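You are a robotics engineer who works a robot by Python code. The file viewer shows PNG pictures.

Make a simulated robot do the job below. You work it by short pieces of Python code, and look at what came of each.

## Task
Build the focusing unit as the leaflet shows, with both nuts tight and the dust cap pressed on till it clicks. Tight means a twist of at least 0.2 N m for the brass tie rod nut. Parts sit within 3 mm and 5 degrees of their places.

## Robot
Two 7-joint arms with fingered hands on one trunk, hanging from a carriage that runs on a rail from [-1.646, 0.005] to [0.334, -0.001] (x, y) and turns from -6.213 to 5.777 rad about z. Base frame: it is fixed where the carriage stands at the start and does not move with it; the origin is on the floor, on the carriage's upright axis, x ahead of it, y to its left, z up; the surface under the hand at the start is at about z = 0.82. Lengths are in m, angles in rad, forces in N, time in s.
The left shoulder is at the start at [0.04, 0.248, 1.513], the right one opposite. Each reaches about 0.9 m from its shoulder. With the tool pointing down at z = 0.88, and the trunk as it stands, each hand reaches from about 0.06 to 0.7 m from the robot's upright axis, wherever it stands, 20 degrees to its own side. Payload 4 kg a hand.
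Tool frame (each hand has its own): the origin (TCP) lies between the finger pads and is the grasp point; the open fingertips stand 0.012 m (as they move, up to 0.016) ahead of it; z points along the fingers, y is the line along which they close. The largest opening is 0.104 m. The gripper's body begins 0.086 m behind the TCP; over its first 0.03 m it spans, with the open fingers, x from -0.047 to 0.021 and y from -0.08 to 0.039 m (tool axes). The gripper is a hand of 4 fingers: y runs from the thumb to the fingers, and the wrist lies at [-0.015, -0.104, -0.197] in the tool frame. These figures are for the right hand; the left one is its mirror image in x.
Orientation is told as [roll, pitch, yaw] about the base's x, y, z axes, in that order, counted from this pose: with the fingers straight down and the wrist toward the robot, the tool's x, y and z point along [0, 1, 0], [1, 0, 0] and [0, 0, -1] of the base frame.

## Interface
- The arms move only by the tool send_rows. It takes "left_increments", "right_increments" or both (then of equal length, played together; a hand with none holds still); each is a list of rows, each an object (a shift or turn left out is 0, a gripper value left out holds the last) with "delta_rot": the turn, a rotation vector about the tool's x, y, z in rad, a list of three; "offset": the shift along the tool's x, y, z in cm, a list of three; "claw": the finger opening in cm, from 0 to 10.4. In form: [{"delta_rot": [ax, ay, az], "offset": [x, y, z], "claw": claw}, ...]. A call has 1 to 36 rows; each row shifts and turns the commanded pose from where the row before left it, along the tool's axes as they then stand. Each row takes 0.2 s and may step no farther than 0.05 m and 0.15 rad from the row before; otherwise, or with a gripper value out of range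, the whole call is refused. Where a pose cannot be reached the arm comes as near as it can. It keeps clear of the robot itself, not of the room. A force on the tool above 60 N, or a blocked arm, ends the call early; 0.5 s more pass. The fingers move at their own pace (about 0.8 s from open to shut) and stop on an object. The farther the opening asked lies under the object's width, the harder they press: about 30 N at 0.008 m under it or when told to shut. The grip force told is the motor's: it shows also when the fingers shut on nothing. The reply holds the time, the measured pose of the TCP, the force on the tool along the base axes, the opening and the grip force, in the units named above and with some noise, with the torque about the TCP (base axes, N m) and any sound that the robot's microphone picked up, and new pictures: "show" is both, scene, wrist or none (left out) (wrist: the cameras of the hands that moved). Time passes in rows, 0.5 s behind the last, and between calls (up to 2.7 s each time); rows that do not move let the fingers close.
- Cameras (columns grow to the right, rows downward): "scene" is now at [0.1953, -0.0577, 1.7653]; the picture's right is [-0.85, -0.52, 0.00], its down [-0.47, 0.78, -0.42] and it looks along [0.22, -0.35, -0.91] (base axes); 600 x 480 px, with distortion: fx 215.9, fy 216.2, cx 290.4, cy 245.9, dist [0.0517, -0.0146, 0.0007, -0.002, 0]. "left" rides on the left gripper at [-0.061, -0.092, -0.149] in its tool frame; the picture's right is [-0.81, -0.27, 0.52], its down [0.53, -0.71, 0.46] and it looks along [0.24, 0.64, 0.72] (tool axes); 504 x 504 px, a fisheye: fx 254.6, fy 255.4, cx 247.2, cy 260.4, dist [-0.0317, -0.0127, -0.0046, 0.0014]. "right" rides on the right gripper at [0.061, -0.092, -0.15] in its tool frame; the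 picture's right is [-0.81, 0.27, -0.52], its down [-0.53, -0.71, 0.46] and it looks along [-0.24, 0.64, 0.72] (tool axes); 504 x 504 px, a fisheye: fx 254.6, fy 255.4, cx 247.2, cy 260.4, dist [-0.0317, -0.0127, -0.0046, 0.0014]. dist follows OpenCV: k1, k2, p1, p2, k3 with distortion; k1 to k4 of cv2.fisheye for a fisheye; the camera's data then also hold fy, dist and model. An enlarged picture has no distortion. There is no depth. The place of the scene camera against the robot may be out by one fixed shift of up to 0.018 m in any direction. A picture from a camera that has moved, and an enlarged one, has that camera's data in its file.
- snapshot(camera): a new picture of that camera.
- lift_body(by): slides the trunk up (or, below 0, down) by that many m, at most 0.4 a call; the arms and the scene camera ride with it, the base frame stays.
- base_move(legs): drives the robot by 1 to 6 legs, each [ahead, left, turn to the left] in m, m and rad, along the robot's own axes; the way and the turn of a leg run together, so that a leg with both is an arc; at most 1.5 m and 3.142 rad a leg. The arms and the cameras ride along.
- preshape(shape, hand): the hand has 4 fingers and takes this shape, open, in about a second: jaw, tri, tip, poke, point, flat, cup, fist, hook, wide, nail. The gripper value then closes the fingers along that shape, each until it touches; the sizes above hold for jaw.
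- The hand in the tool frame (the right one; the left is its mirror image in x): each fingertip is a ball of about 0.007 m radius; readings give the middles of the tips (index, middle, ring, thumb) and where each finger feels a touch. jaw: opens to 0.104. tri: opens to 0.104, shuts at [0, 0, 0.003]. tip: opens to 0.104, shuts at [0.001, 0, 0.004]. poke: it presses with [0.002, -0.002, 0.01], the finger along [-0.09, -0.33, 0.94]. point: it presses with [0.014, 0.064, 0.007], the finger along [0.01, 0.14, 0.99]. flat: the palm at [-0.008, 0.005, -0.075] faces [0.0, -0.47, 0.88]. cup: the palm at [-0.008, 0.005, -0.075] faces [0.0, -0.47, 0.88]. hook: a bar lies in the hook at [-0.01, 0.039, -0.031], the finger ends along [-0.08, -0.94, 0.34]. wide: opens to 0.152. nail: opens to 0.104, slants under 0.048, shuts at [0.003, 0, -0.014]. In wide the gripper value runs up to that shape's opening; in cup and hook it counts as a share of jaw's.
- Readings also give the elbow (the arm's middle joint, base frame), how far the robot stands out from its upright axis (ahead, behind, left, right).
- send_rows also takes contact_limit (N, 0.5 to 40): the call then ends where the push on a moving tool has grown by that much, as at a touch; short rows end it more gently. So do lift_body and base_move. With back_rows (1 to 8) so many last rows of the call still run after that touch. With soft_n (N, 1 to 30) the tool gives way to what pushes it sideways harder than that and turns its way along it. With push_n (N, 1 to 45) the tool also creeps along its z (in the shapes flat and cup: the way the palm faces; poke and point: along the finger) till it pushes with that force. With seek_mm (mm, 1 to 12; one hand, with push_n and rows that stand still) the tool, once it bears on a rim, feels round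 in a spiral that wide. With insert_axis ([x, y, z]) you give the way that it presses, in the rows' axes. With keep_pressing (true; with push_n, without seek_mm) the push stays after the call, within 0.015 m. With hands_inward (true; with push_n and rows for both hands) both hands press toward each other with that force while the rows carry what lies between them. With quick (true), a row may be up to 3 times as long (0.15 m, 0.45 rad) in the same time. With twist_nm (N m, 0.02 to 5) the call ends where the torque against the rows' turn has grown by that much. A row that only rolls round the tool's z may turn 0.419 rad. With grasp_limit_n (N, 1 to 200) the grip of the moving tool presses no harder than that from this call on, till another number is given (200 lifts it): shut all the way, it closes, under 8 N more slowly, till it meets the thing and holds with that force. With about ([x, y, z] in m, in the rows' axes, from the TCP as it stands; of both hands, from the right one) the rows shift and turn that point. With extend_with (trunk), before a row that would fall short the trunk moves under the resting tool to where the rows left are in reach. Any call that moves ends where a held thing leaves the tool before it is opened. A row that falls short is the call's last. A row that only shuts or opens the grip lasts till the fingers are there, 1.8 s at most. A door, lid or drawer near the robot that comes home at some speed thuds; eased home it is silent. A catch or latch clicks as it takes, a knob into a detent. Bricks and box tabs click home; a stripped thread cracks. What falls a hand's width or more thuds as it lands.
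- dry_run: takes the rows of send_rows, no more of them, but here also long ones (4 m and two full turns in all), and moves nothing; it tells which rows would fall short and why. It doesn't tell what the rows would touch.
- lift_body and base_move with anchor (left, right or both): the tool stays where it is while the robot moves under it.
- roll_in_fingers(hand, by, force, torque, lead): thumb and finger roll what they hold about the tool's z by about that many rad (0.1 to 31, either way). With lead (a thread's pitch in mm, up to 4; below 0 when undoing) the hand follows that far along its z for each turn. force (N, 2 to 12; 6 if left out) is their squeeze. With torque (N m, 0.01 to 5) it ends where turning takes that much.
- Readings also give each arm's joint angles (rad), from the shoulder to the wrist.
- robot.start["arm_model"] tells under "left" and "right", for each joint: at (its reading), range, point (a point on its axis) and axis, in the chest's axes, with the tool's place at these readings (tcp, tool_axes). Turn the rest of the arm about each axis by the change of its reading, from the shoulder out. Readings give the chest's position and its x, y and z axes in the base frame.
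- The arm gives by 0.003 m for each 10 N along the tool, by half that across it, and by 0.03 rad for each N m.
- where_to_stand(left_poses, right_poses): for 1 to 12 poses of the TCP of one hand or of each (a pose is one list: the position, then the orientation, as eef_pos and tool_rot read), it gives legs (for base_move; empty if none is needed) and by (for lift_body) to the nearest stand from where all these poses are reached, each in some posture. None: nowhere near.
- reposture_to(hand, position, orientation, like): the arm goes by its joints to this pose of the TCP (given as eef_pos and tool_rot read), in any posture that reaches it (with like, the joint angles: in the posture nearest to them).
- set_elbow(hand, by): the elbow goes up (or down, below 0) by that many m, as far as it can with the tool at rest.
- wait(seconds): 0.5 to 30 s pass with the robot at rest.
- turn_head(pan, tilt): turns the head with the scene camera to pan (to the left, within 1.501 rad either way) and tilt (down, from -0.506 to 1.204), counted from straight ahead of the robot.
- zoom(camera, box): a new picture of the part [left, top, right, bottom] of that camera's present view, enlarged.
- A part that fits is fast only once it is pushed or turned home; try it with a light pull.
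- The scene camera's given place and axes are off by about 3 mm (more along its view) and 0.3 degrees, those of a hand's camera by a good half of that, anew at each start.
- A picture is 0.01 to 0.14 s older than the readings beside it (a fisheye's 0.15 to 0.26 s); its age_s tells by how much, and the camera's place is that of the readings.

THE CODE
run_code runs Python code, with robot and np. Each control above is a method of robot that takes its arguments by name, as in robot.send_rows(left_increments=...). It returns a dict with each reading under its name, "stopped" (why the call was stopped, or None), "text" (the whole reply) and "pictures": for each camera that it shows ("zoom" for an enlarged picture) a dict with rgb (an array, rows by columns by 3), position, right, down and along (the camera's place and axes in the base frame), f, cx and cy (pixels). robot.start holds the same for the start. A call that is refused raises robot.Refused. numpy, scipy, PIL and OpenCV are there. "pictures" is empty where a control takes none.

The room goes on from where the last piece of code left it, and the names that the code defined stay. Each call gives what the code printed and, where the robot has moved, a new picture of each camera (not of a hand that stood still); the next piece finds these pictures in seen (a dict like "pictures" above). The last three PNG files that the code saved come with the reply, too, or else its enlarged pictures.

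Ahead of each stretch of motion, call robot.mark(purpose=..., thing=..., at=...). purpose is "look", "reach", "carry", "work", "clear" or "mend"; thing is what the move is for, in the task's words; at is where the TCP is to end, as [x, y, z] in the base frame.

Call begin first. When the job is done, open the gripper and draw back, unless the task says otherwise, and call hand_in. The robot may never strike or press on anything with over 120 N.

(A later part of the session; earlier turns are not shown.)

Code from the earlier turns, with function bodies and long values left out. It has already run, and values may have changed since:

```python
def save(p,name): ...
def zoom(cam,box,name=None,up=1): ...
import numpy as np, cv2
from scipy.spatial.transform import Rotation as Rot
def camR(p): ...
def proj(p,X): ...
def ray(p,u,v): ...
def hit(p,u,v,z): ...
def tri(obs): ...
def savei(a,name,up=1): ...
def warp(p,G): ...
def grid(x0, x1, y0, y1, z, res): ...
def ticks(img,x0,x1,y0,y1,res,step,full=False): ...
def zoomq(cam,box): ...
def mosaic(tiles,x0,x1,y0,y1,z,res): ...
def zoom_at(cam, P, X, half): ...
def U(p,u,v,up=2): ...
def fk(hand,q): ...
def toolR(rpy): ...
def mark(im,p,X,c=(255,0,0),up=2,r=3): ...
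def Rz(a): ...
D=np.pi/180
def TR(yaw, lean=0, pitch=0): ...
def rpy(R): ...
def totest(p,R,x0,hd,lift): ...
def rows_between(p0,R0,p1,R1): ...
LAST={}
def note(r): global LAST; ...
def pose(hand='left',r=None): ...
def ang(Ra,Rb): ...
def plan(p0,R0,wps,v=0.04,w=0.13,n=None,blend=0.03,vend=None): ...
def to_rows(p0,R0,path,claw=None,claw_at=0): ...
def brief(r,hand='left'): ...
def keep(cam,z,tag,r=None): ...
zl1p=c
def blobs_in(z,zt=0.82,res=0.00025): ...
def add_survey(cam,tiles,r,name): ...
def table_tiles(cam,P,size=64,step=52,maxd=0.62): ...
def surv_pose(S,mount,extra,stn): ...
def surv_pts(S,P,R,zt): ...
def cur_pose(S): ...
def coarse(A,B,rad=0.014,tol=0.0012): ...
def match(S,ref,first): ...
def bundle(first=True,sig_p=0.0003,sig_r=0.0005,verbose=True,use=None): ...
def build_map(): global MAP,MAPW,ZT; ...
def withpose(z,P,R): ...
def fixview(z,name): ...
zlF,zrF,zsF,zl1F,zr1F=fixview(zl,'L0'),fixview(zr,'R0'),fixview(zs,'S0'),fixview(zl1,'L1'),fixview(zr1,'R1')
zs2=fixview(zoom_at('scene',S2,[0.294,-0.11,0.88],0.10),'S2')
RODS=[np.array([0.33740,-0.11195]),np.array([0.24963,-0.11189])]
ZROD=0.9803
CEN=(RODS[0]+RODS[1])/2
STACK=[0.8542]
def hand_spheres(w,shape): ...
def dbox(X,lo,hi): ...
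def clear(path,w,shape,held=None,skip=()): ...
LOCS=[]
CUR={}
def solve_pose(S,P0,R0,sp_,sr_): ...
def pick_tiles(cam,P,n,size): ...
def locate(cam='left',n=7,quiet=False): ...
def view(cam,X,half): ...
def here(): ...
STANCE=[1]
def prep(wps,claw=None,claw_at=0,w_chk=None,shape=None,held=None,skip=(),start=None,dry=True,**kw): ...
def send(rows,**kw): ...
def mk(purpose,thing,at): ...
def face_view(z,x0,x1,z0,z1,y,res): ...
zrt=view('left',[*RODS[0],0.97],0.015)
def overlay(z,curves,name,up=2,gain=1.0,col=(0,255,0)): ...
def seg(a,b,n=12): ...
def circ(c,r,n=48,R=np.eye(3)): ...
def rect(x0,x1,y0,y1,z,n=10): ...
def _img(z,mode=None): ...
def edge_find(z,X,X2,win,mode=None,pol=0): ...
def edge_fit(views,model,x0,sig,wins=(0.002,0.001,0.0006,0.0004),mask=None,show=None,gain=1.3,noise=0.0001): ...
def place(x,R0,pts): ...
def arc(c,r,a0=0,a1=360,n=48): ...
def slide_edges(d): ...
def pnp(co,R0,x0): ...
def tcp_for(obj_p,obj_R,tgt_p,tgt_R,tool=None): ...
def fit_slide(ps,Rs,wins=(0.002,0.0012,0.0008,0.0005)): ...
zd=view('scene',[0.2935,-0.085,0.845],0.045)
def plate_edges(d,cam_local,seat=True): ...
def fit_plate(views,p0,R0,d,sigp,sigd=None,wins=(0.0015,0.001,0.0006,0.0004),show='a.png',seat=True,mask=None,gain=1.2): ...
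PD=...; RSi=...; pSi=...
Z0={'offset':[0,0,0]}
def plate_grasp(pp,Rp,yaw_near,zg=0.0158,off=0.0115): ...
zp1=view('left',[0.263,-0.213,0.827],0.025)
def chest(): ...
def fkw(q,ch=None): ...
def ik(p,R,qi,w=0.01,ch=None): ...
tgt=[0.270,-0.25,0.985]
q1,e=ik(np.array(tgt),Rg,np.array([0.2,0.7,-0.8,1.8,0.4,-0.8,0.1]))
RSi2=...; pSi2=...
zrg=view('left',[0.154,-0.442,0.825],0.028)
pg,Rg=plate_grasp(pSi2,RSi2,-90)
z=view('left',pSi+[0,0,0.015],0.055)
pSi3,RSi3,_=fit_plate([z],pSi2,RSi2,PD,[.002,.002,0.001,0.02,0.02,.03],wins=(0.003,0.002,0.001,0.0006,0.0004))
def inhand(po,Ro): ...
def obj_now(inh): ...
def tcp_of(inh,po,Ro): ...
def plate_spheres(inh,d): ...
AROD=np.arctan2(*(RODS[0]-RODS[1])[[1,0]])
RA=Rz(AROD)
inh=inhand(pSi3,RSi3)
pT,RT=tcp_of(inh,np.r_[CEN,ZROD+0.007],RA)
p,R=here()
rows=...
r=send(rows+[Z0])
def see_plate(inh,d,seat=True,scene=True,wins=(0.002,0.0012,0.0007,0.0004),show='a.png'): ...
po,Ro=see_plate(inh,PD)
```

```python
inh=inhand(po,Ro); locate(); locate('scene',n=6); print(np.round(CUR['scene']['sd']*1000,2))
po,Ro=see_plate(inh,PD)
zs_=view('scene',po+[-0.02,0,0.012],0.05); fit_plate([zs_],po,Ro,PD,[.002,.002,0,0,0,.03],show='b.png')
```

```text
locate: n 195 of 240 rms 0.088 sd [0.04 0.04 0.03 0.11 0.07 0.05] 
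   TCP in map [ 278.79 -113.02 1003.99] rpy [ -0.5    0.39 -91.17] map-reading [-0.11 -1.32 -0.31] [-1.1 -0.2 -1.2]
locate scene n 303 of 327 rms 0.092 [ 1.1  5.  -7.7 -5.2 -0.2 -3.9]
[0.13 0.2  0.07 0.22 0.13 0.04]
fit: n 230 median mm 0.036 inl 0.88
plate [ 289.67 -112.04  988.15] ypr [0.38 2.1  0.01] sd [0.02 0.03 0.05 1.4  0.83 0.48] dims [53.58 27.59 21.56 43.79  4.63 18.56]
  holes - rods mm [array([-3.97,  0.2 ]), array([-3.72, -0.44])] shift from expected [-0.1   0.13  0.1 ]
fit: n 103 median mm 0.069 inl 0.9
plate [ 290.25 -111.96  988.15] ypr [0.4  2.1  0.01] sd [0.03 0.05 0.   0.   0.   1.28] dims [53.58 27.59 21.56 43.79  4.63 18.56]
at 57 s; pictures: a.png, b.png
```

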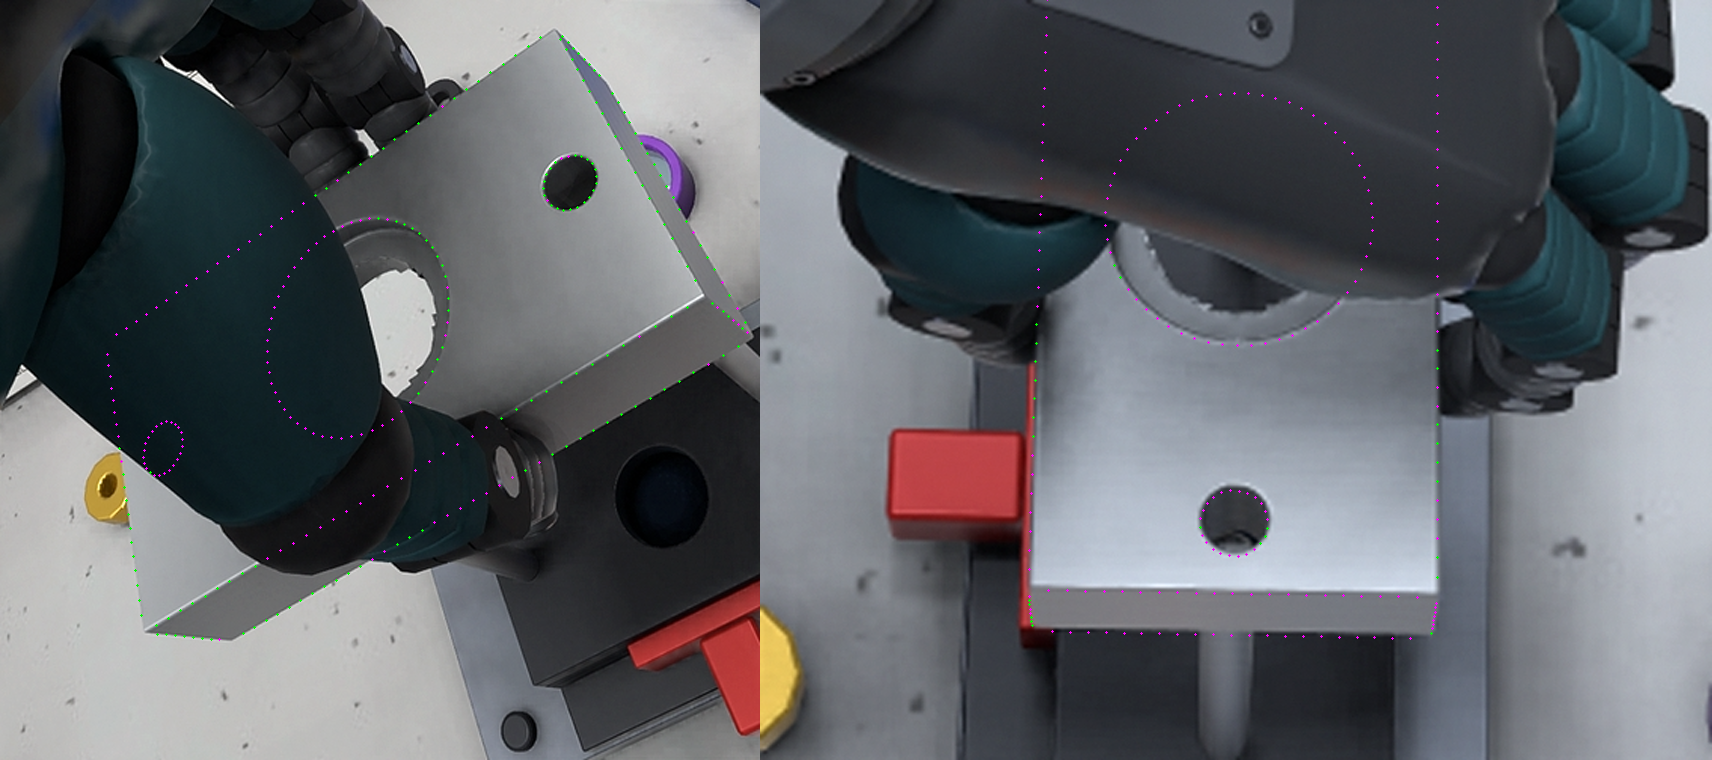

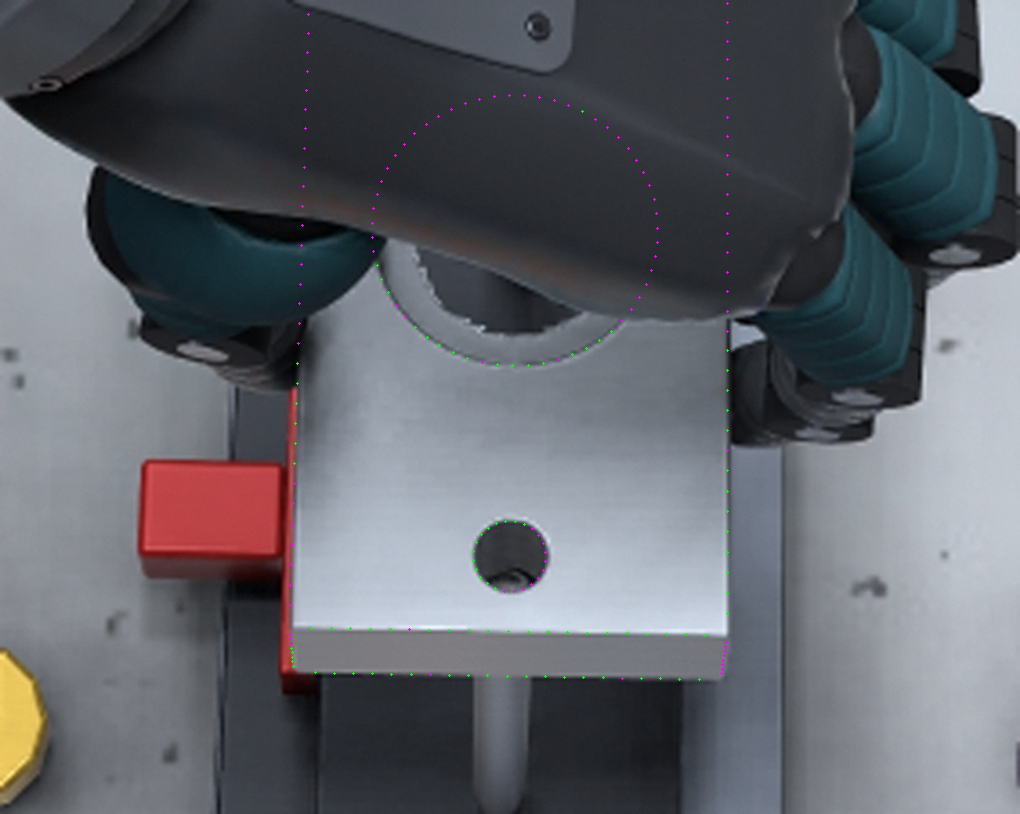

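```python
def fit_circ(views,c,r,sig=(.002,.002,0,.001),show=None,wins=(0.0015,0.001,0.0005),pol=0):
    x,sd=edge_fit(views,lambda x,k:[(arc(x[:3],x[3],n=33),None,pol)],np.r_[c,r],sig,wins=wins,show=show); return x
for nm,z,k in [('zd',zd,1),('zs2',zs2,0),('zs2',zs2,1),('zsF',zsF,0),('zsF',zsF,1),('zl1F',zl1F,0),('zl1F',zl1F,1),('zlF',zlF,1),('zrt',zrt,0)]:
    x=fit_circ([z],np.r_[RODS[k],ZROD],0.003); print(nm,k,np.round((x[:2]-RODS[k])*1000,2),round(x[3]*1000,2), np.round((np.r_[RODS[k],ZROD]-z['position'])/(z['position'][2]-ZROD),2))
savei(zrt['rgb'],'a.png',1.5)
```

```text
fit: n 28 median mm 0.016 inl 1.0
zd 1 [ 0.41 -0.04] 2.9 [ 0.24 -0.   -1.  ]
fit: n 31 median mm 0.014 inl 1.0
zs2 0 [ 0.1  -0.22] 2.87 [ 0.34 -0.   -1.  ]
fit: n 32 median mm 0.014 inl 1.0
zs2 1 [ 0.24 -0.22] 2.96 [ 0.23 -0.   -1.  ]
fit: n 32 median mm 0.016 inl 1.0
zsF 0 [-0.01 -0.05] 2.9 [ 0.18 -0.07 -1.  ]
fit: n 31 median mm 0.028 inl 1.0
zsF 1 [ 0.15 -0.08] 2.98 [ 0.07 -0.07 -1.  ]
fit: n 30 median mm 0.015 inl 1.0
zl1F 0 [0.01 0.02] 2.9 [-0.02 -0.34 -1.  ]
fit: n 26 median mm 0.009 inl 1.0
zl1F 1 [0.04 0.05] 2.95 [-0.48 -0.34 -1.  ]
fit: n 32 median mm 0.02 inl 1.0
zlF 1 [-0.1   0.07] 2.85 [-0.32  0.1  -1.  ]
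fit: n 31 median mm 0.058 inl 1.0
zrt 0 [-3.2  -8.57] 2.64 [-11.81 -29.9   -1.  ]
at 57 s; pictures: a.png
```

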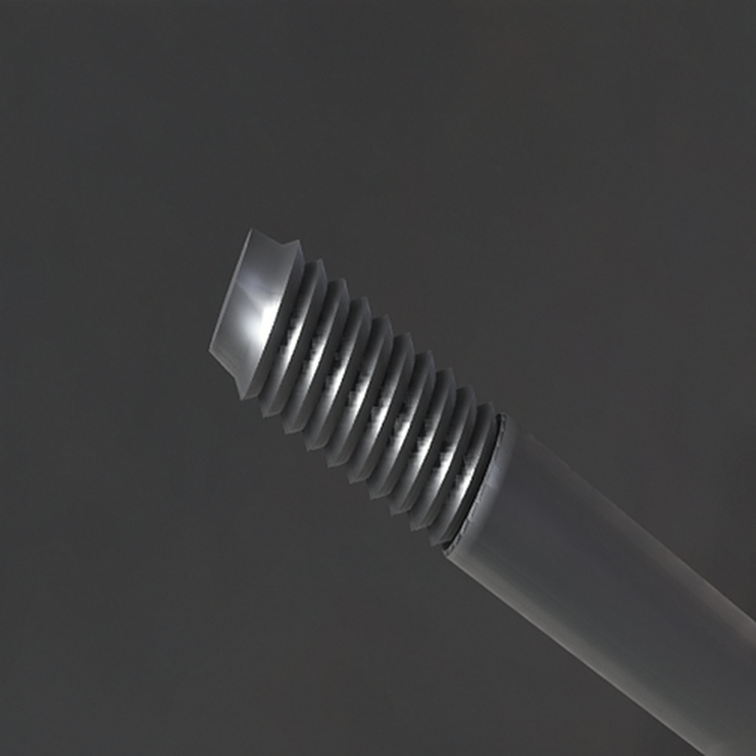

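```python
inh=inhand(po,Ro)
pT,RT=tcp_of(inh,np.r_[CEN,ZROD+0.0025],RA); p,R=here()
rows=prep([(pT+[0,0,0.003],RT),(pT,RT)],n=3,blend=0,dry=False)
mk('carry','silver plate',pT); r=send(rows+[Z0]); locate()
po,Ro=see_plate(inh,PD,scene=False)
# thread profile of rod A from the earlier side view
o=zrt['position']; dirn=np.r_[RODS[0],0]-[o[0],o[1],0]; dirn/=np.linalg.norm(dirn); side=np.cross(dirn,[0,0,1])
Sg,Zg=np.meshgrid(np.arange(-0.007,0.007,0.00003),np.arange(0.984,0.958,-0.00003)); G=np.r_[RODS[0],0]+Sg[...,None]*side+Zg[...,None]*np.array([0,0,1.]); w,ok=warp(zrt,G); w=np.ascontiguousarray(np.clip(w*2.0,0,255).astype(np.uint8))
for zz in np.arange(0.959,0.984,0.001):
    v=int(round((0.984-zz)/0.00003)); cv2.line(w,(0,v),(14,v),(0,255,0),1); cv2.putText(w,'%.0f'%(zz*1000),(16,v+4),0,0.4,(255,255,0),1)
savei(w,'b.png')
```

```text
rows 3 clear {'rodA': (np.float64(32.9), 3.0, 37), 'rodB': (np.float64(30.5), 3.0, 29)} 
t 58.3 stopped: None | pos [ 281.2 -112.4  998.3] rpy [  1.49   0.4  -91.5 ] F [1.2, 0.3, -3.1] T [-0.02, 0.01, -0.02] w 0.0429 g 30.3
   q [-0.099, 1.108, -0.672, 2.206, 0.571, -0.695, 0.188] elbow [0.322, 0.3241, 1.3024] chest z 1.4685
    left_fingertips: [[-0.0061, 0.0313, 0.0038], [0.0113, 0.0317, 0.004], [0.0272, 0.0308, -0.0003], [-0.0009, -0.033, 0.003]]
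    left_touch: [[-0.0053, 0.0279, 0.0041], [0.011, 0.0275, 0.0044], [0.0266, 0.027, 0.0001], [-0.0004, -0.0295, 0.003]]
    left joints allow a turn about the tool's z of: [4.189, -2.443]
locate: n 197 of 249 rms 0.085 sd [0.04 0.04 0.03 0.1  0.07 0.05] 
   TCP in map [ 282.76 -113.3   997.74] rpy [  1.54   0.32 -91.5 ] map-reading [ 1.56 -0.9  -0.56] [-1.5 -0.9 -0.1]
fit: n 187 median mm 0.043 inl 0.94
plate [ 294.25 -112.5   982.21] ypr [ 0.08 -0.01 -0.08] sd [0.03 0.05 0.07 1.56 1.14 0.65] dims [53.58 27.59 21.56 43.79  4.63 18.56]
  holes - rods mm [array([ 0.64, -0.49]), array([ 0.84, -0.68])] shift from expected [ 0.06 -0.09 -0.09]
at 58 s; pictures: scene, left, a.png, b.png
```

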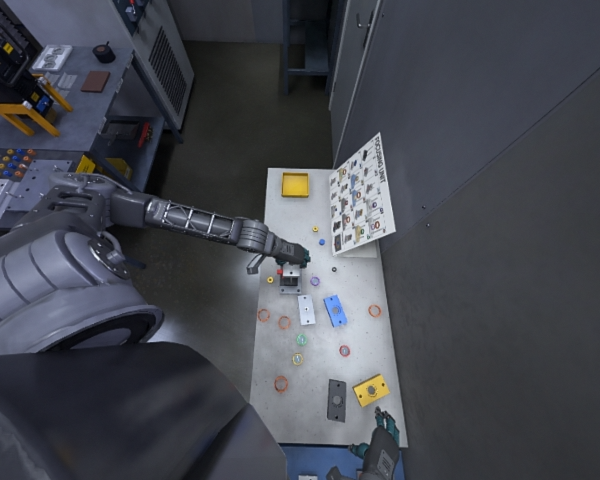

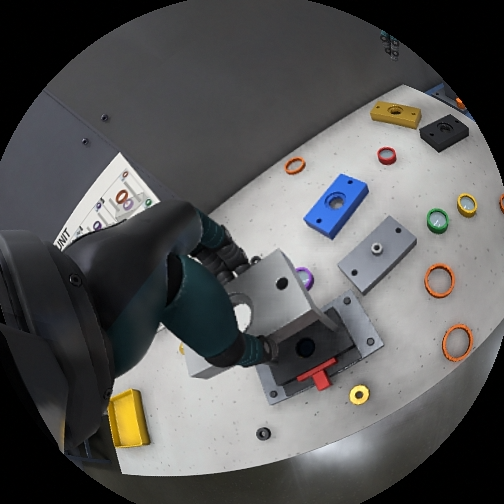

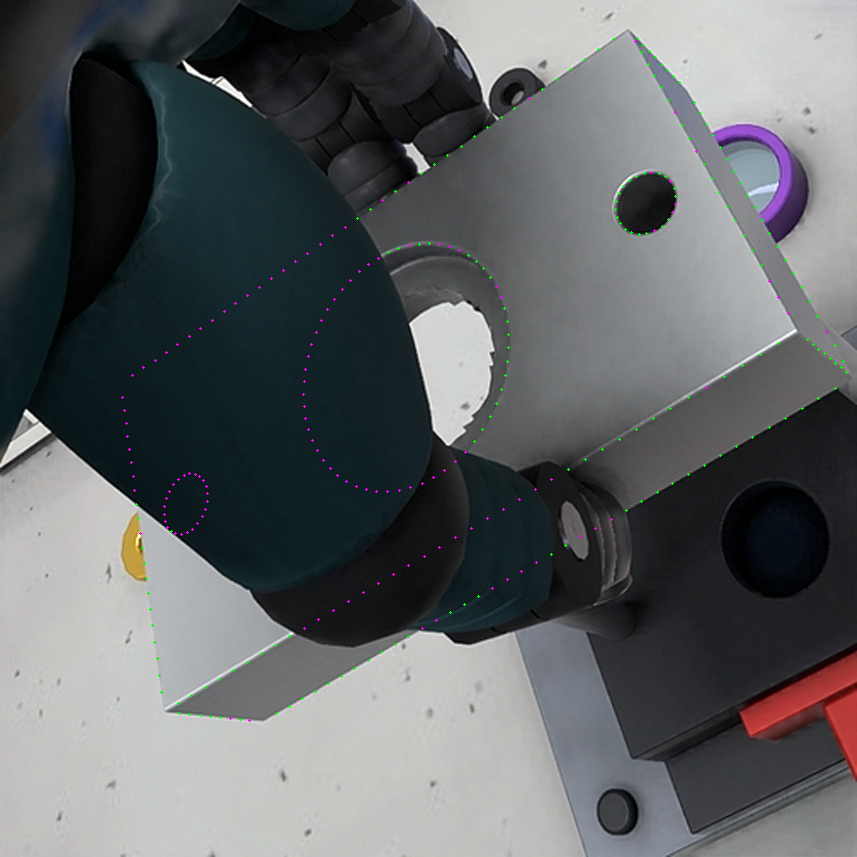

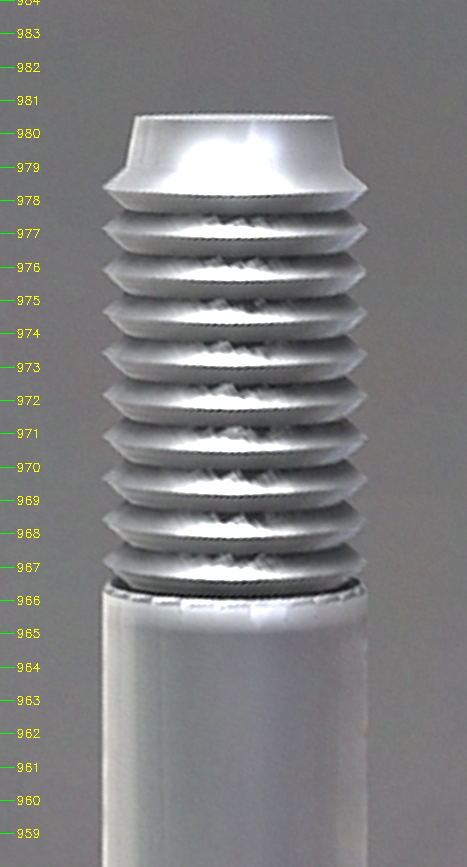

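```python
inh=inhand(po,Ro); locate('scene',n=4); p,R=here()
zh=view('scene',p+[0.01,0,0.085],0.07)
cur=[]
for xx in (-0.024,0.047):
    cur.append([p+R@[xx,yy,-0.09] for yy in np.linspace(-0.05,0.05,41)])
cur.append([p+R@[xx,0,-0.09] for xx in np.linspace(-0.03,0.055,18)])
overlay(zh,cur,'a.png',gain=1.8)
```

```text
locate scene n 254 of 276 rms 0.079 [ 1.7  4.7 -7.3 -4.8  0.2 -4. ]
at 58 s; pictures: a.png
```

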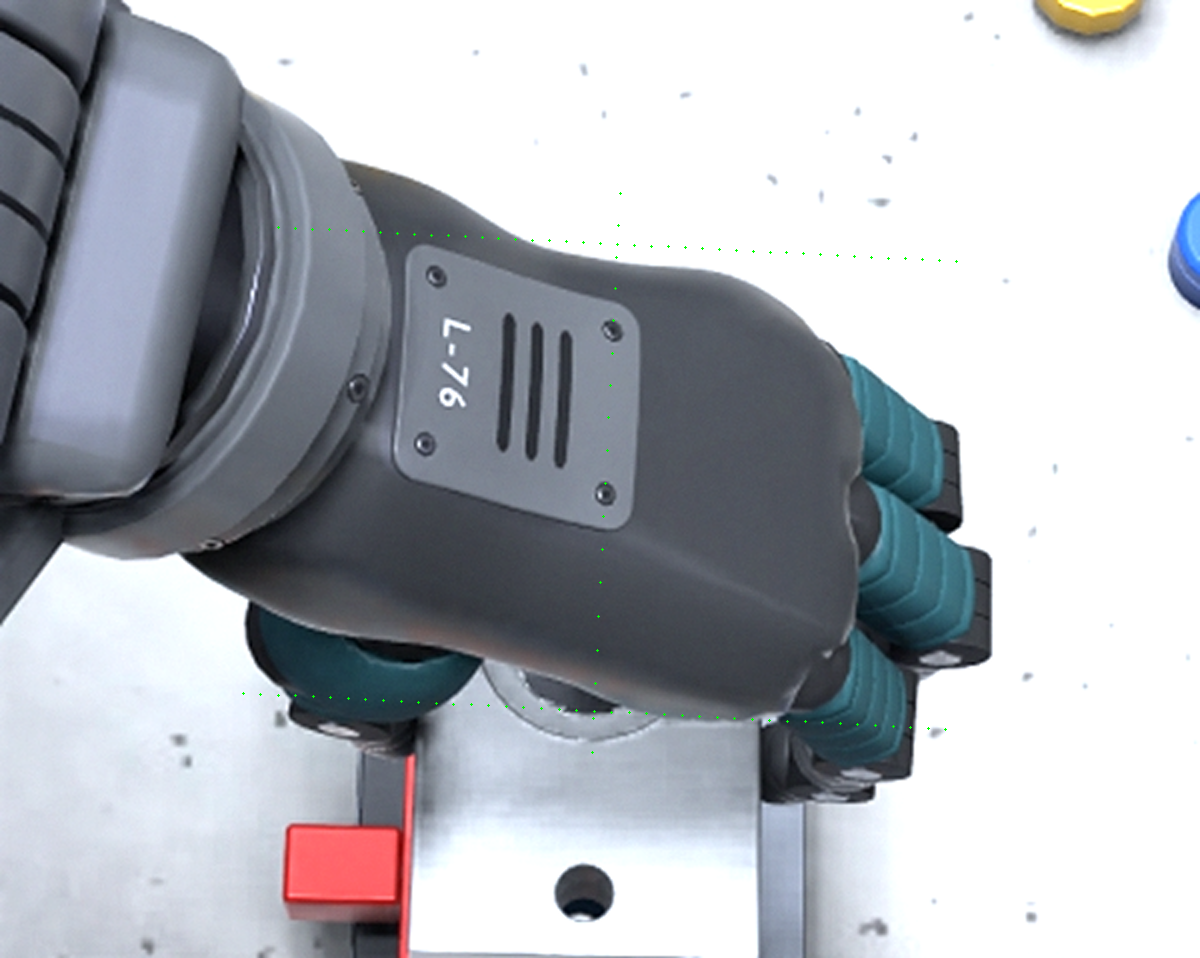

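```python
def lower_rows(pts,R,step=0.005):
    p0,R0=here(); path=[]; a=p0; Ra=R0
    for b,st_ in pts:
        b=np.array(b); n=max(1,int(np.ceil(np.linalg.norm(b-a)/(st_ or step)))); rv=Rot.from_matrix(Ra.T@R).as_rotvec()
        path+=[(a+(b-a)*t,Ra@Rot.from_rotvec(rv*t).as_matrix()) for t in np.arange(1,n+1)/n]; a=b; Ra=R
    return to_rows(p0,R0,path)
pT,RT=tcp_of(inh,np.r_[CEN,ZROD+0.001],RA)
pE=pT+[0,0,STACK[0]-0.0015-(ZROD+0.001)]
rows=lower_rows([(pT,0.002),(pT-[0,0,0.006],0.002),(pE+[0,0,0.005],0.005),(pE,0.002)],RT); print(len(rows))
mk('carry','silver plate',pE); r=send(rows,contact_limit=7); locate()
po,Ro=see_plate(inh,PD,scene=False)
```

```text
32
t 65.5 stopped: stopped in row 32 (left hand): the force on the tool changed by as much as was asked; the commanded pose now lies on the row's line, as far along as the tool got | pos [ 281.6 -112.2  869. ] rpy [  1.72   0.46 -91.67] F [-0.3, 0.2, -1.5] T [0.04, 0.0, -0.05] w 0.0423 g 30.1
   q [-0.07, 0.885, -0.81, 1.819, 0.508, -0.482, 0.038] elbow [0.2859, 0.2957, 1.2448] chest z 1.4684
    left_fingertips: [[-0.0067, 0.0304, 0.004], [0.0122, 0.0308, 0.0044], [0.0272, 0.0308, -0.0003], [0.0, -0.0336, 0.003]]
    left_touch: [[-0.0067, 0.0278, 0.0042], [0.0117, 0.0265, 0.0042], [0.0272, 0.0257, 0.0001], [-0.0004, -0.029, 0.0028]]
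    left joints allow a turn about the tool's z of: [4.014, -1.396]
    stopped in row 32 (left hand): the force on the tool changed by as much as was asked; the commanded pose now lies on the row's line, as far along as the tool got
locate: n 140 of 177 rms 0.068 sd [0.03 0.03 0.02 0.09 0.06 0.06] 
   TCP in map [ 282.64 -112.59  870.38] rpy [  1.6    0.37 -91.55] map-reading [ 1.04 -0.39  1.38] [-1.4  2.1  2.2]
fit: n 180 median mm 0.044 inl 0.91
plate [ 294.03 -111.51  854.83] ypr [0.04 0.11 0.03] sd [0.03 0.05 0.07 1.75 1.15 0.64] dims [53.58 27.59 21.56 43.79  4.63 18.56]
  holes - rods mm [array([0.42, 0.47]), array([0.62, 0.35])] shift from expected [-0.12  0.27 -0.02]
at 65 s; pictures: scene, left, a.png
```

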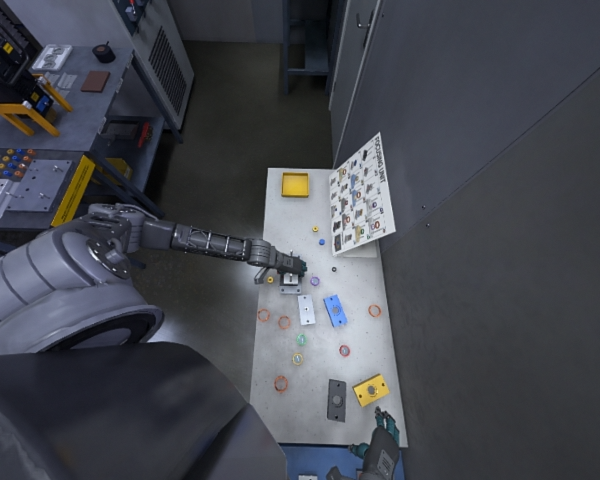

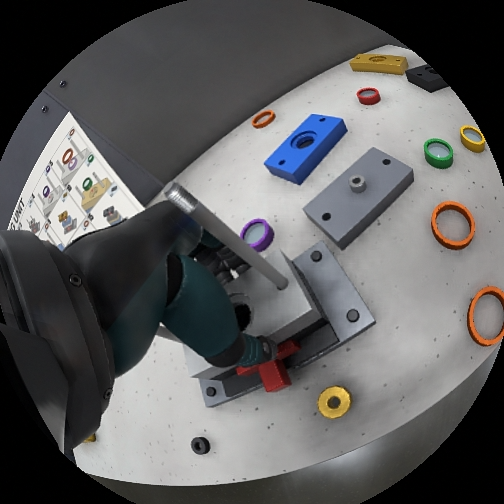

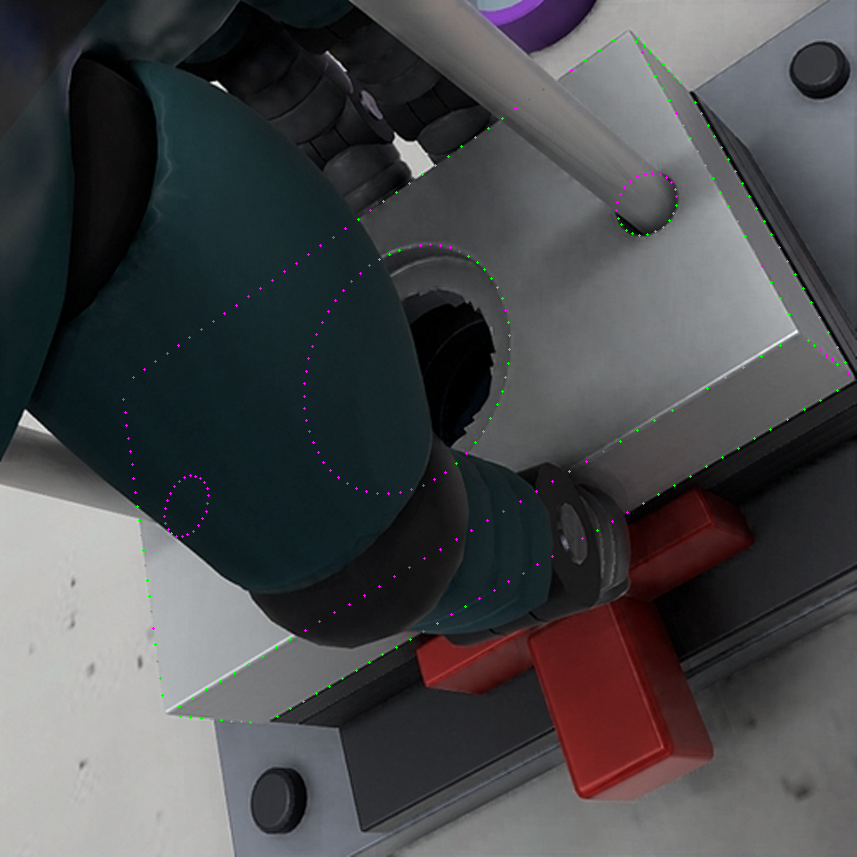

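```python
def cyl_edges(ro,ri,h,cl,kind='lens',mode='chroma',ch=0.0005):
    az=np.arctan2(cl[1],cl[0])/D; dist=np.hypot(cl[0],cl[1]); el=np.arctan2(cl[2]-h/2,dist); E=[]
    half=np.degrees(np.arccos(min(1,ro/max(dist,1e-6)))) if dist>ro else 0
    E.append((arc([0,0,h-ch*0.7],ro-ch*0.2,az+half+6,az+354-half,40),mode,0))
    if half>20:
        E.append((arc([0,0,ch*0.7],ro-ch*0.2,az-half+6,az+half-6,36),mode,0))
        for s in (1,-1):
            a=(az+s*half)*D; E.append((seg([ro*np.cos(a),ro*np.sin(a),0.0015],[ro*np.cos(a),ro*np.sin(a),h-0.0015],5),mode,0))
    if kind in('lens','ring'): E.append((arc([0,0,h-ch*0.7],ri+ch*0.2,az-65,az+65,26),mode,0))
    if kind=='ring': E.append((arc([0,0,ch*0.7],ri+ch*0.2,az+125,az+235,22),mode,0))
    return E
def fit_cyl(views,p0,R0,d,sigp,sigd=(0,0,0),kind='lens',wins=(0.0015,0.001,0.0006,0.0004),show='a.png',mode='chroma',mask=None,gain=1.2,extra=None):
    cl=[R0.T@(z['position']-p0) for z in views]
    def model(x,k):
        E=cyl_edges(*x[6:9],cl[k],kind,mode)
        if extra: E=extra(x[6:9],cl[k],E)
        return [(place(x,R0,e),m,pl) for e,m,pl in E]
    x,sd=edge_fit(views,model,np.r_[p0,0,0,0,d],np.r_[sigp,sigd],wins=wins,show=show,mask=mask,gain=gain)
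    R=Rot.from_rotvec(x[3:6]).as_matrix()@R0
    print(kind,np.round(x[:3]*1000,2),'axis tilt deg',np.round(R[:2,2]/D,2),'sd',np.round(sd[:5]*1000,2),'dims',np.round(x[6:]*1000,2)); return x[:3],R,x[6:]
zp2=view('left',[0.263,-0.213,0.827],0.024)
pPu,_,LD=fit_cyl([zp1,fixview(zl1p,'L1'),zp2],np.array([0.2622,-0.2125,ZT]),np.eye(3),[0.0178,0.014,0.0135],[.002,.002,0,0,0,0],[.001,.001,.002],show='a.png')
zr_=view('scene',[0.154,-0.442,0.825],0.035)
pR1,_,RD=fit_cyl([zrg,zr_],np.array([0.1545,-0.4425,ZT]),np.eye(3),[0.0225,0.0185,0.009],[.002,.002,0,0,0,0],[.001,.001,.002],kind='ring',show='b.png')
```

```text
fit: n 273 median mm 0.035 inl 0.99
lens [ 262.8  -211.87  820.56] axis tilt deg [0. 0.] sd [0.01 0.02 0.   0.   0.  ] dims [17.93 13.88 13.67]
fit: n 218 median mm 0.044 inl 0.92
ring [ 154.33 -443.02  820.56] axis tilt deg [0. 0.] sd [0.02 0.03 0.   0.   0.  ] dims [22.45 18.5   8.91]
at 65 s; pictures: b.png
```

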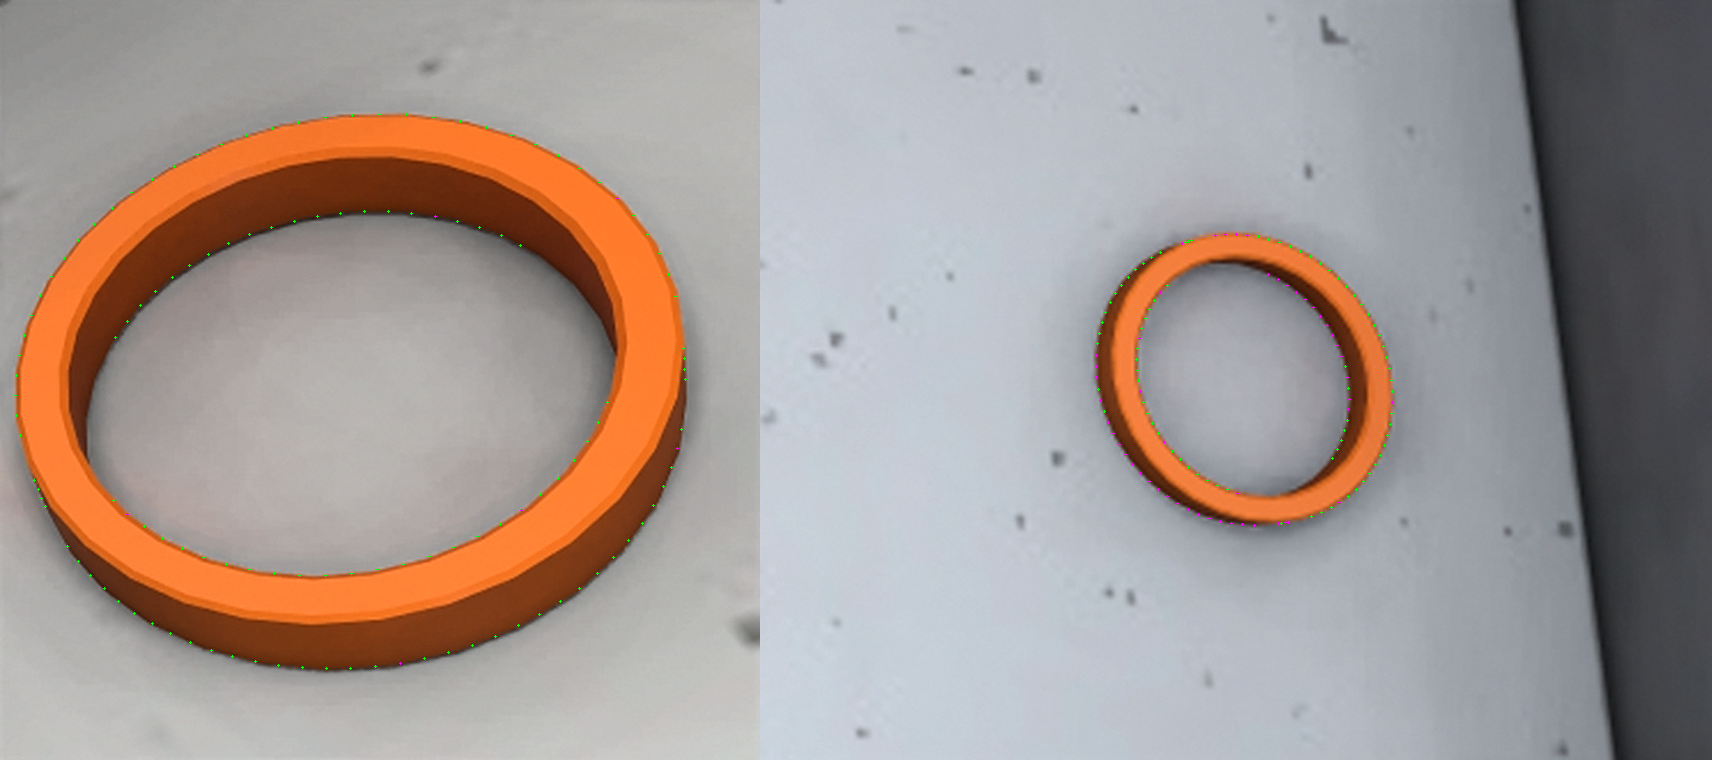

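```python
STACK[0]=0.8542+PD[2]; PL=[po.copy()]
def pred_off(p,R):
    W=[];O=[]
    for S in LOCS:
        if S['cam']!='left' or S['stance']!=STANCE[0] or 'pt' not in S: continue
        d2=(np.linalg.norm(S['pt']-p)/0.10)**2+(ang(S['Rt'],R)/0.6)**2
        W.append(1/(1+d2)**2); O.append(S['pt']-S['tcp'])
    if not W: return None
    return np.average(O,0,W)
def far(wps):
    """shift the waypoints by the expected change of the map-to-reading offset"""
    S=CUR['left']; now=S['pt']-S['tcp'] if S['stance']==STANCE[0] else np.zeros(3); p0,R0=here(); out=[]
    for p,R in wps:
        R0=R if R is not None else R0; o=pred_off(np.array(p),R0); k=min(1,np.linalg.norm(np.array(p)[:2]-p0[:2])/0.08)
        out.append((np.array(p)+(k*(now-o) if o is not None else 0),R0))
    return out
p,R=here(); Rg=TR(-42,7); pg=np.r_[pPu[:2],ZT+0.0155]
rows=prep(far([(p+[0.0005,0,0.06],R),(p+[0.001,0,0.125],R),([0.268,-0.195,0.995],TR(-60,5)),(pg+[0,0,0.065],Rg)]),w_chk=0.068,blend=0.02)
print(clear(plan(pg+[0,0,0.065],Rg,[(pg+[0,0,0.04],Rg)]),0.104,'tri'),clear(plan(pg+[0,0,0.065],Rg,[(pg,Rg)]),0.055,'tri'))
```

```text
rows 11 clear {'rodA': (np.float64(6.7), 0.75, 15), 'rodB': (np.float64(3.4), 0.0, 16), 'stack': (np.float64(5.7), 0.0, 25), 'table': (np.float64(39.4), 0.0, 29)} every row is in reach
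{'rodB': (np.float64(34.9), 0.0, 1), 'stack': (np.float64(31.8), 0.0, 25)} {'rodB': (np.float64(21.5), 3.0, 1), 'stack': (np.float64(38.1), 3.0, 23), 'table': (np.float64(4.7), 3.0, 29)}
at 65 s; pictures: scene
```

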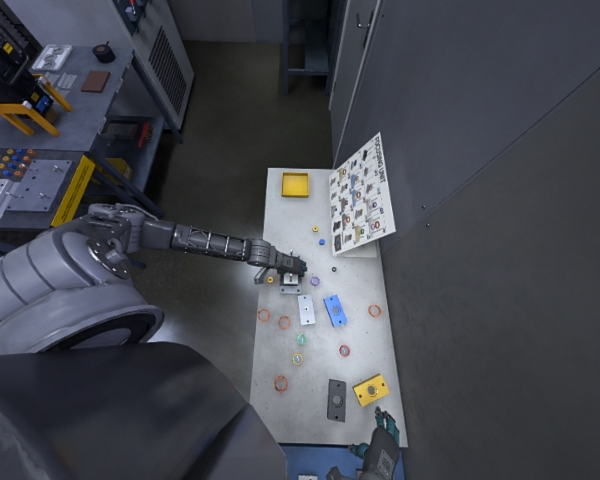

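```python
def leave(wps,claw,up=0.05,step=0.0125,dx=0.0005,**kw):
    """open, rise straight and slowly, then flow on through wps"""
    p,R=here(); p1=p+[dx,0,up]; n=int(np.ceil(up/step)); ts=np.cumsum([0.5]+[1]*n); ts/=ts[-1]
    first=[(p+(p1-p)*t,R) for t in ts]
    w=far([(p+[dx,0,0]+np.array(a[0]) if a[1] is None else a[0],R if a[1] is None else a[1]) for a in wps])
    rest=plan(p1,R,w,**kw); path=first+rest
    rows=[{'claw':claw*100}]+to_rows(p,R,path)+[Z0]
    print('rows',len(rows),clear([(p,R)]+path,claw,LAST['left_shape']),robot.dry_run(left_increments=rows)['text'].split('\n')[0]); return rows
rows=leave([([0,0,0.125],None),([0.268,-0.195,0.995],TR(-60,5)),(pg+[0,0,0.065],Rg)],0.068,blend=0.02)
mk('clear','silver plate',p+[0,0,0.125]); r=send(rows)
mk('reach','purple lens',pg); r=note(robot.preshape(shape='tri',hand='left')); brief(r); locate()
pPu,_,_=fit_cyl([view('left',pPu+[0,0,0.007],0.026)],pPu,np.eye(3),LD,[.002,.002,0,0,0,0],show='a.png')
locate('scene',n=4); zt_=view('scene',[0.2935,-0.112,0.876],0.062)
p1_,R1_,_=fit_plate([zt_],np.r_[CEN,0.8542],RA,PD,[.002,.002,0,0,0,.03],show='b.png')
```

```text
rows 17 {'rodA': (np.float64(6.7), 1.75, 15), 'rodB': (np.float64(3.4), 0.0, 16), 'stack': (np.float64(5.7), 0.0, 25), 'table': (np.float64(39.4), 0.0, 29)} every row is in reach
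t 70.0 stopped: None | pos [ 262.3 -210.4  902.9] rpy [  7.22  -0.11 -42.17] F [0.1, -0.4, 0.3] T [0.0, 0.0, 0.01] w 0.0685 g 0.1
   q [-0.101, 0.318, -0.696, 1.791, -0.408, -1.171, 0.913] elbow [0.1641, 0.2019, 1.1534] chest z 1.4682
    left_fingertips: [[-0.007, 0.0419, 0.0045], [0.0111, 0.0403, 0.0037], [0.0272, 0.0404, 0.0001], [-0.0005, -0.0417, 0.0033]]
    left joints allow a turn about the tool's z of: [4.363, -1.047]
t 70.9 stopped: None | pos [ 262.1 -210.4  903. ] rpy [  7.22   0.   -42.17] F [-0.7, -0.4, 0.1] T [-0.02, -0.02, -0.02] w 0.099 g 0.1
   q [-0.101, 0.318, -0.696, 1.791, -0.408, -1.169, 0.913] elbow [0.1641, 0.2019, 1.1534] chest z 1.4682
    left_fingertips: [[-0.0089, 0.0578, 0.0027], [0.0085, 0.0589, 0.0035], [0.0248, -0.0066, -0.0516], [0.0007, -0.059, 0.0021]]
locate: n 74 of 90 rms 0.065 sd [0.07 0.06 0.07 0.15 0.28 0.13] 
   TCP in map [ 263.2  -209.94  903.29] rpy [ 7.180e+00 -3.000e-02 -4.211e+01] map-reading [1.1  0.46 0.29] [-0.9  0.1  1.1]
fit: n 96 median mm 0.017 inl 0.99
lens [ 262.78 -211.86  820.56] axis tilt deg [0. 0.] sd [0.02 0.02 0.   0.   0.  ] dims [17.93 13.88 13.67]
locate scene n 243 of 269 rms 0.094 [ 2.   4.6 -7.2 -4.7  0.7 -4.3]
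fit: n 97 median mm 0.074 inl 0.85
plate [ 294.38 -111.77  854.2 ] ypr [0.44 0.   0.  ] sd [0.03 0.03 0.   0.   0.   1.11] dims [53.58 27.59 21.56 43.79  4.63 18.56]
at 71 s; pictures: scene, left, a.png, b.png
```

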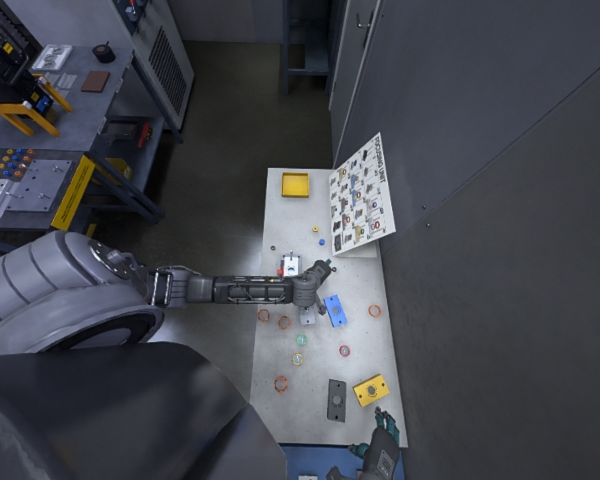

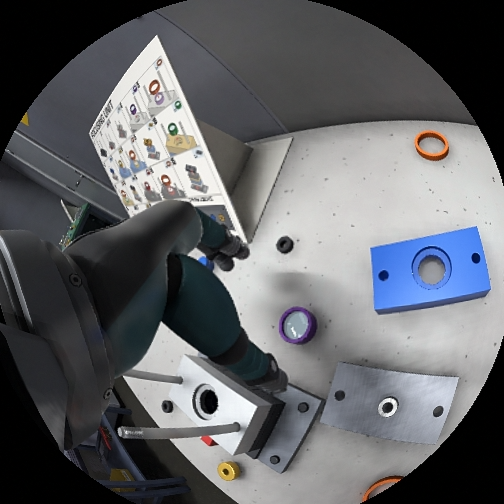

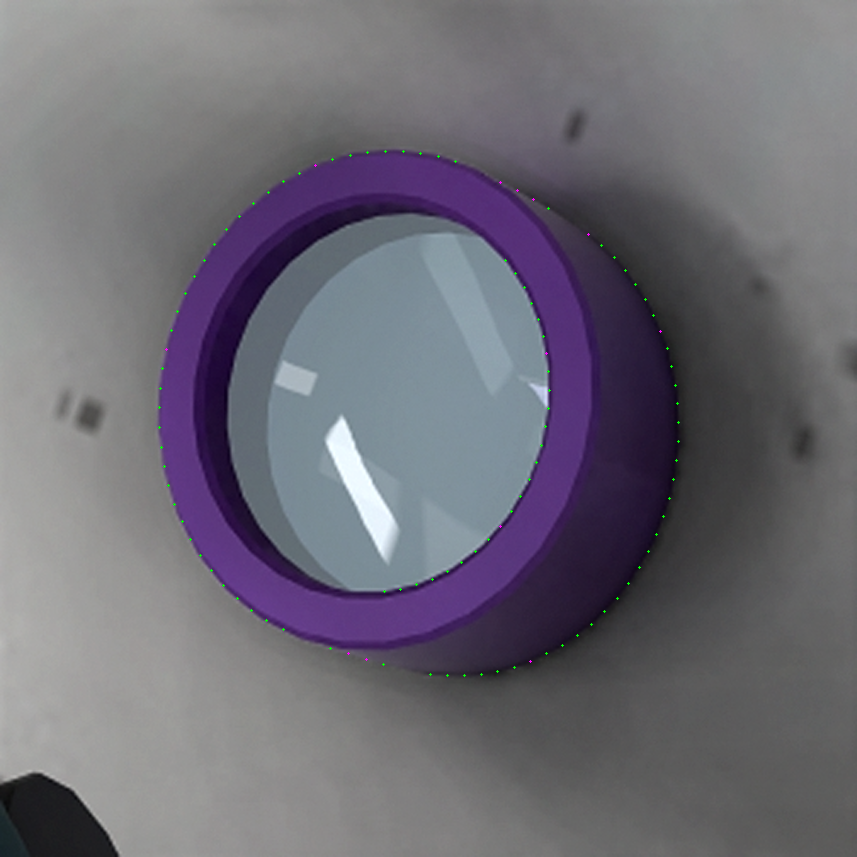

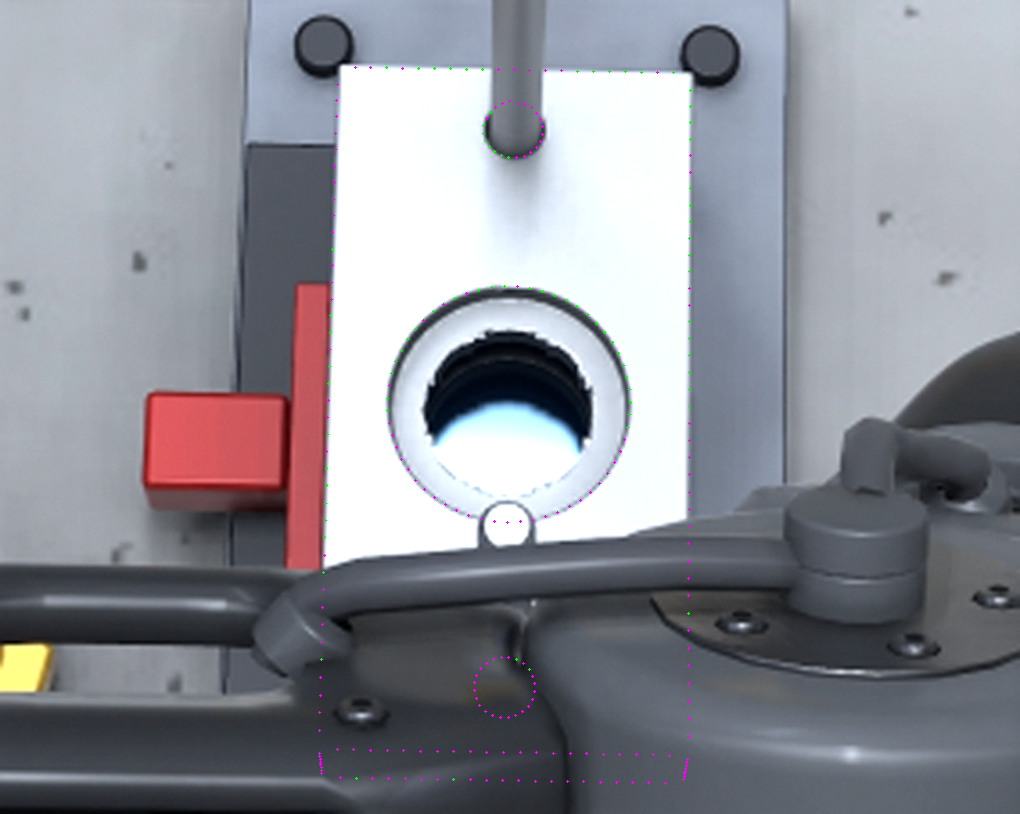

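```python
p1_,R1_,_=fit_plate([view('left',[0.2935,-0.112,0.865],0.06)],np.r_[CEN,0.8542],RA,PD,[.002,.002,0.001,0,0,.03],show='b.png')
pg=np.r_[pPu[:2],ZT+0.0160]; 
rows=prep([(pg+[0,0,0.02],Rg),(pg,Rg)],claw=0.052,v=0.018)
mk('reach','purple lens',pg); r=send(rows+[Z0,{'claw':0.0},Z0],grasp_limit_n=12); locate()
def finger_mask(z,k,X,qo,n):
    # keep edge points whose one side is coloured (the part) and whose sides are not teal
    im=_img(z); H,W=im.shape[:2]; ok=np.ones(len(X),bool); sat=[]
    for s in (-3,3):
        q=np.nan_to_num(qo+n*s); c=im[np.clip(q[:,1].round().astype(int),0,H-1),np.clip(q[:,0].round().astype(int),0,W-1)]
        teal=(c[:,0]<0.7*c[:,1])&(c[:,2]>0.85*c[:,1])&(c[:,2]<1.35*c[:,1]); ok&=~teal
    return ok
def see_cyl(po,Ro,d,kind,show='a.png',wins=(0.002,0.0012,0.0007,0.0004),scene=False,sig=(.002,.002,.0015,.05,.05,0),**kw):
    V=[view('left',po+[0,0,d[2]/2],d[0]*1.45)]
    if scene: V.append(view('scene',po+[0,0,d[2]/2],0.04))
    a,b,_=fit_cyl(V,po,Ro,d,list(sig),kind=kind,wins=wins,show=show,mask=finger_mask,gain=1.5,**kw); return a,b
po,Ro=see_cyl(pPu,np.eye(3),LD,'lens'); inh=inhand(po,Ro); print(np.round(inh[0]*1000,2))
```

```text
fit: n 249 median mm 0.086 inl 0.91
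plate [ 294.03 -111.9   854.64] ypr [0.12 0.   0.  ] sd [0.06 0.04 0.08 0.   0.   0.57] dims [53.58 27.59 21.56 43.79  4.63 18.56]
rows 6 clear {'rodB': (np.float64(21.6), 6.0, 1), 'stack': (np.float64(38.6), 6.0, 23), 'table': (np.float64(5.2), 6.0, 29)} every row is in reach
t 74.1 stopped: None | pos [ 262.  -212.4  835.8] rpy [  7.22   0.   -42.17] F [0.5, -0.2, 0.7] T [-0.01, -0.01, 0.0] w 0.0309 g 9.2
   q [-0.075, 0.258, -0.709, 1.55, -0.48, -1.004, 1.004] elbow [0.1566, 0.1803, 1.1468] chest z 1.4682
    left_mean force: [-0.07, 0.08, 0.16]
    left_fingertips: [[-0.0094, 0.0204, 0.004], [0.0096, 0.022, 0.0028], [0.0252, -0.0074, -0.0591], [-0.0004, -0.0228, 0.0022]]
    left_touch: [[-0.0065, 0.0165, 0.0042], [0.0067, 0.0171, 0.0038], -, [-0.0007, -0.0168, 0.0029]]
    left joints allow a turn about the tool's z of: [4.014, -1.047]
locate: n 46 of 59 rms 0.054 sd [0.09 0.08 0.08 0.32 0.27 0.29] 
   TCP in map [ 263.01 -212.45  836.61] rpy [  7.22  -0.   -42.11] map-reading [ 1.01 -0.05  0.81] [-0.  -0.   1.1]
fit: n 66 median mm 0.031 inl 0.98
lens [ 263.77 -212.78  820.49] axis tilt deg [ 0.25 -0.44] sd [0.28 0.09 0.36 5.41 3.25] dims [17.93 13.88 13.67]
[-1.76  0.79 16.03]
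at 74 s; pictures: scene, left, b.png, a.png
```

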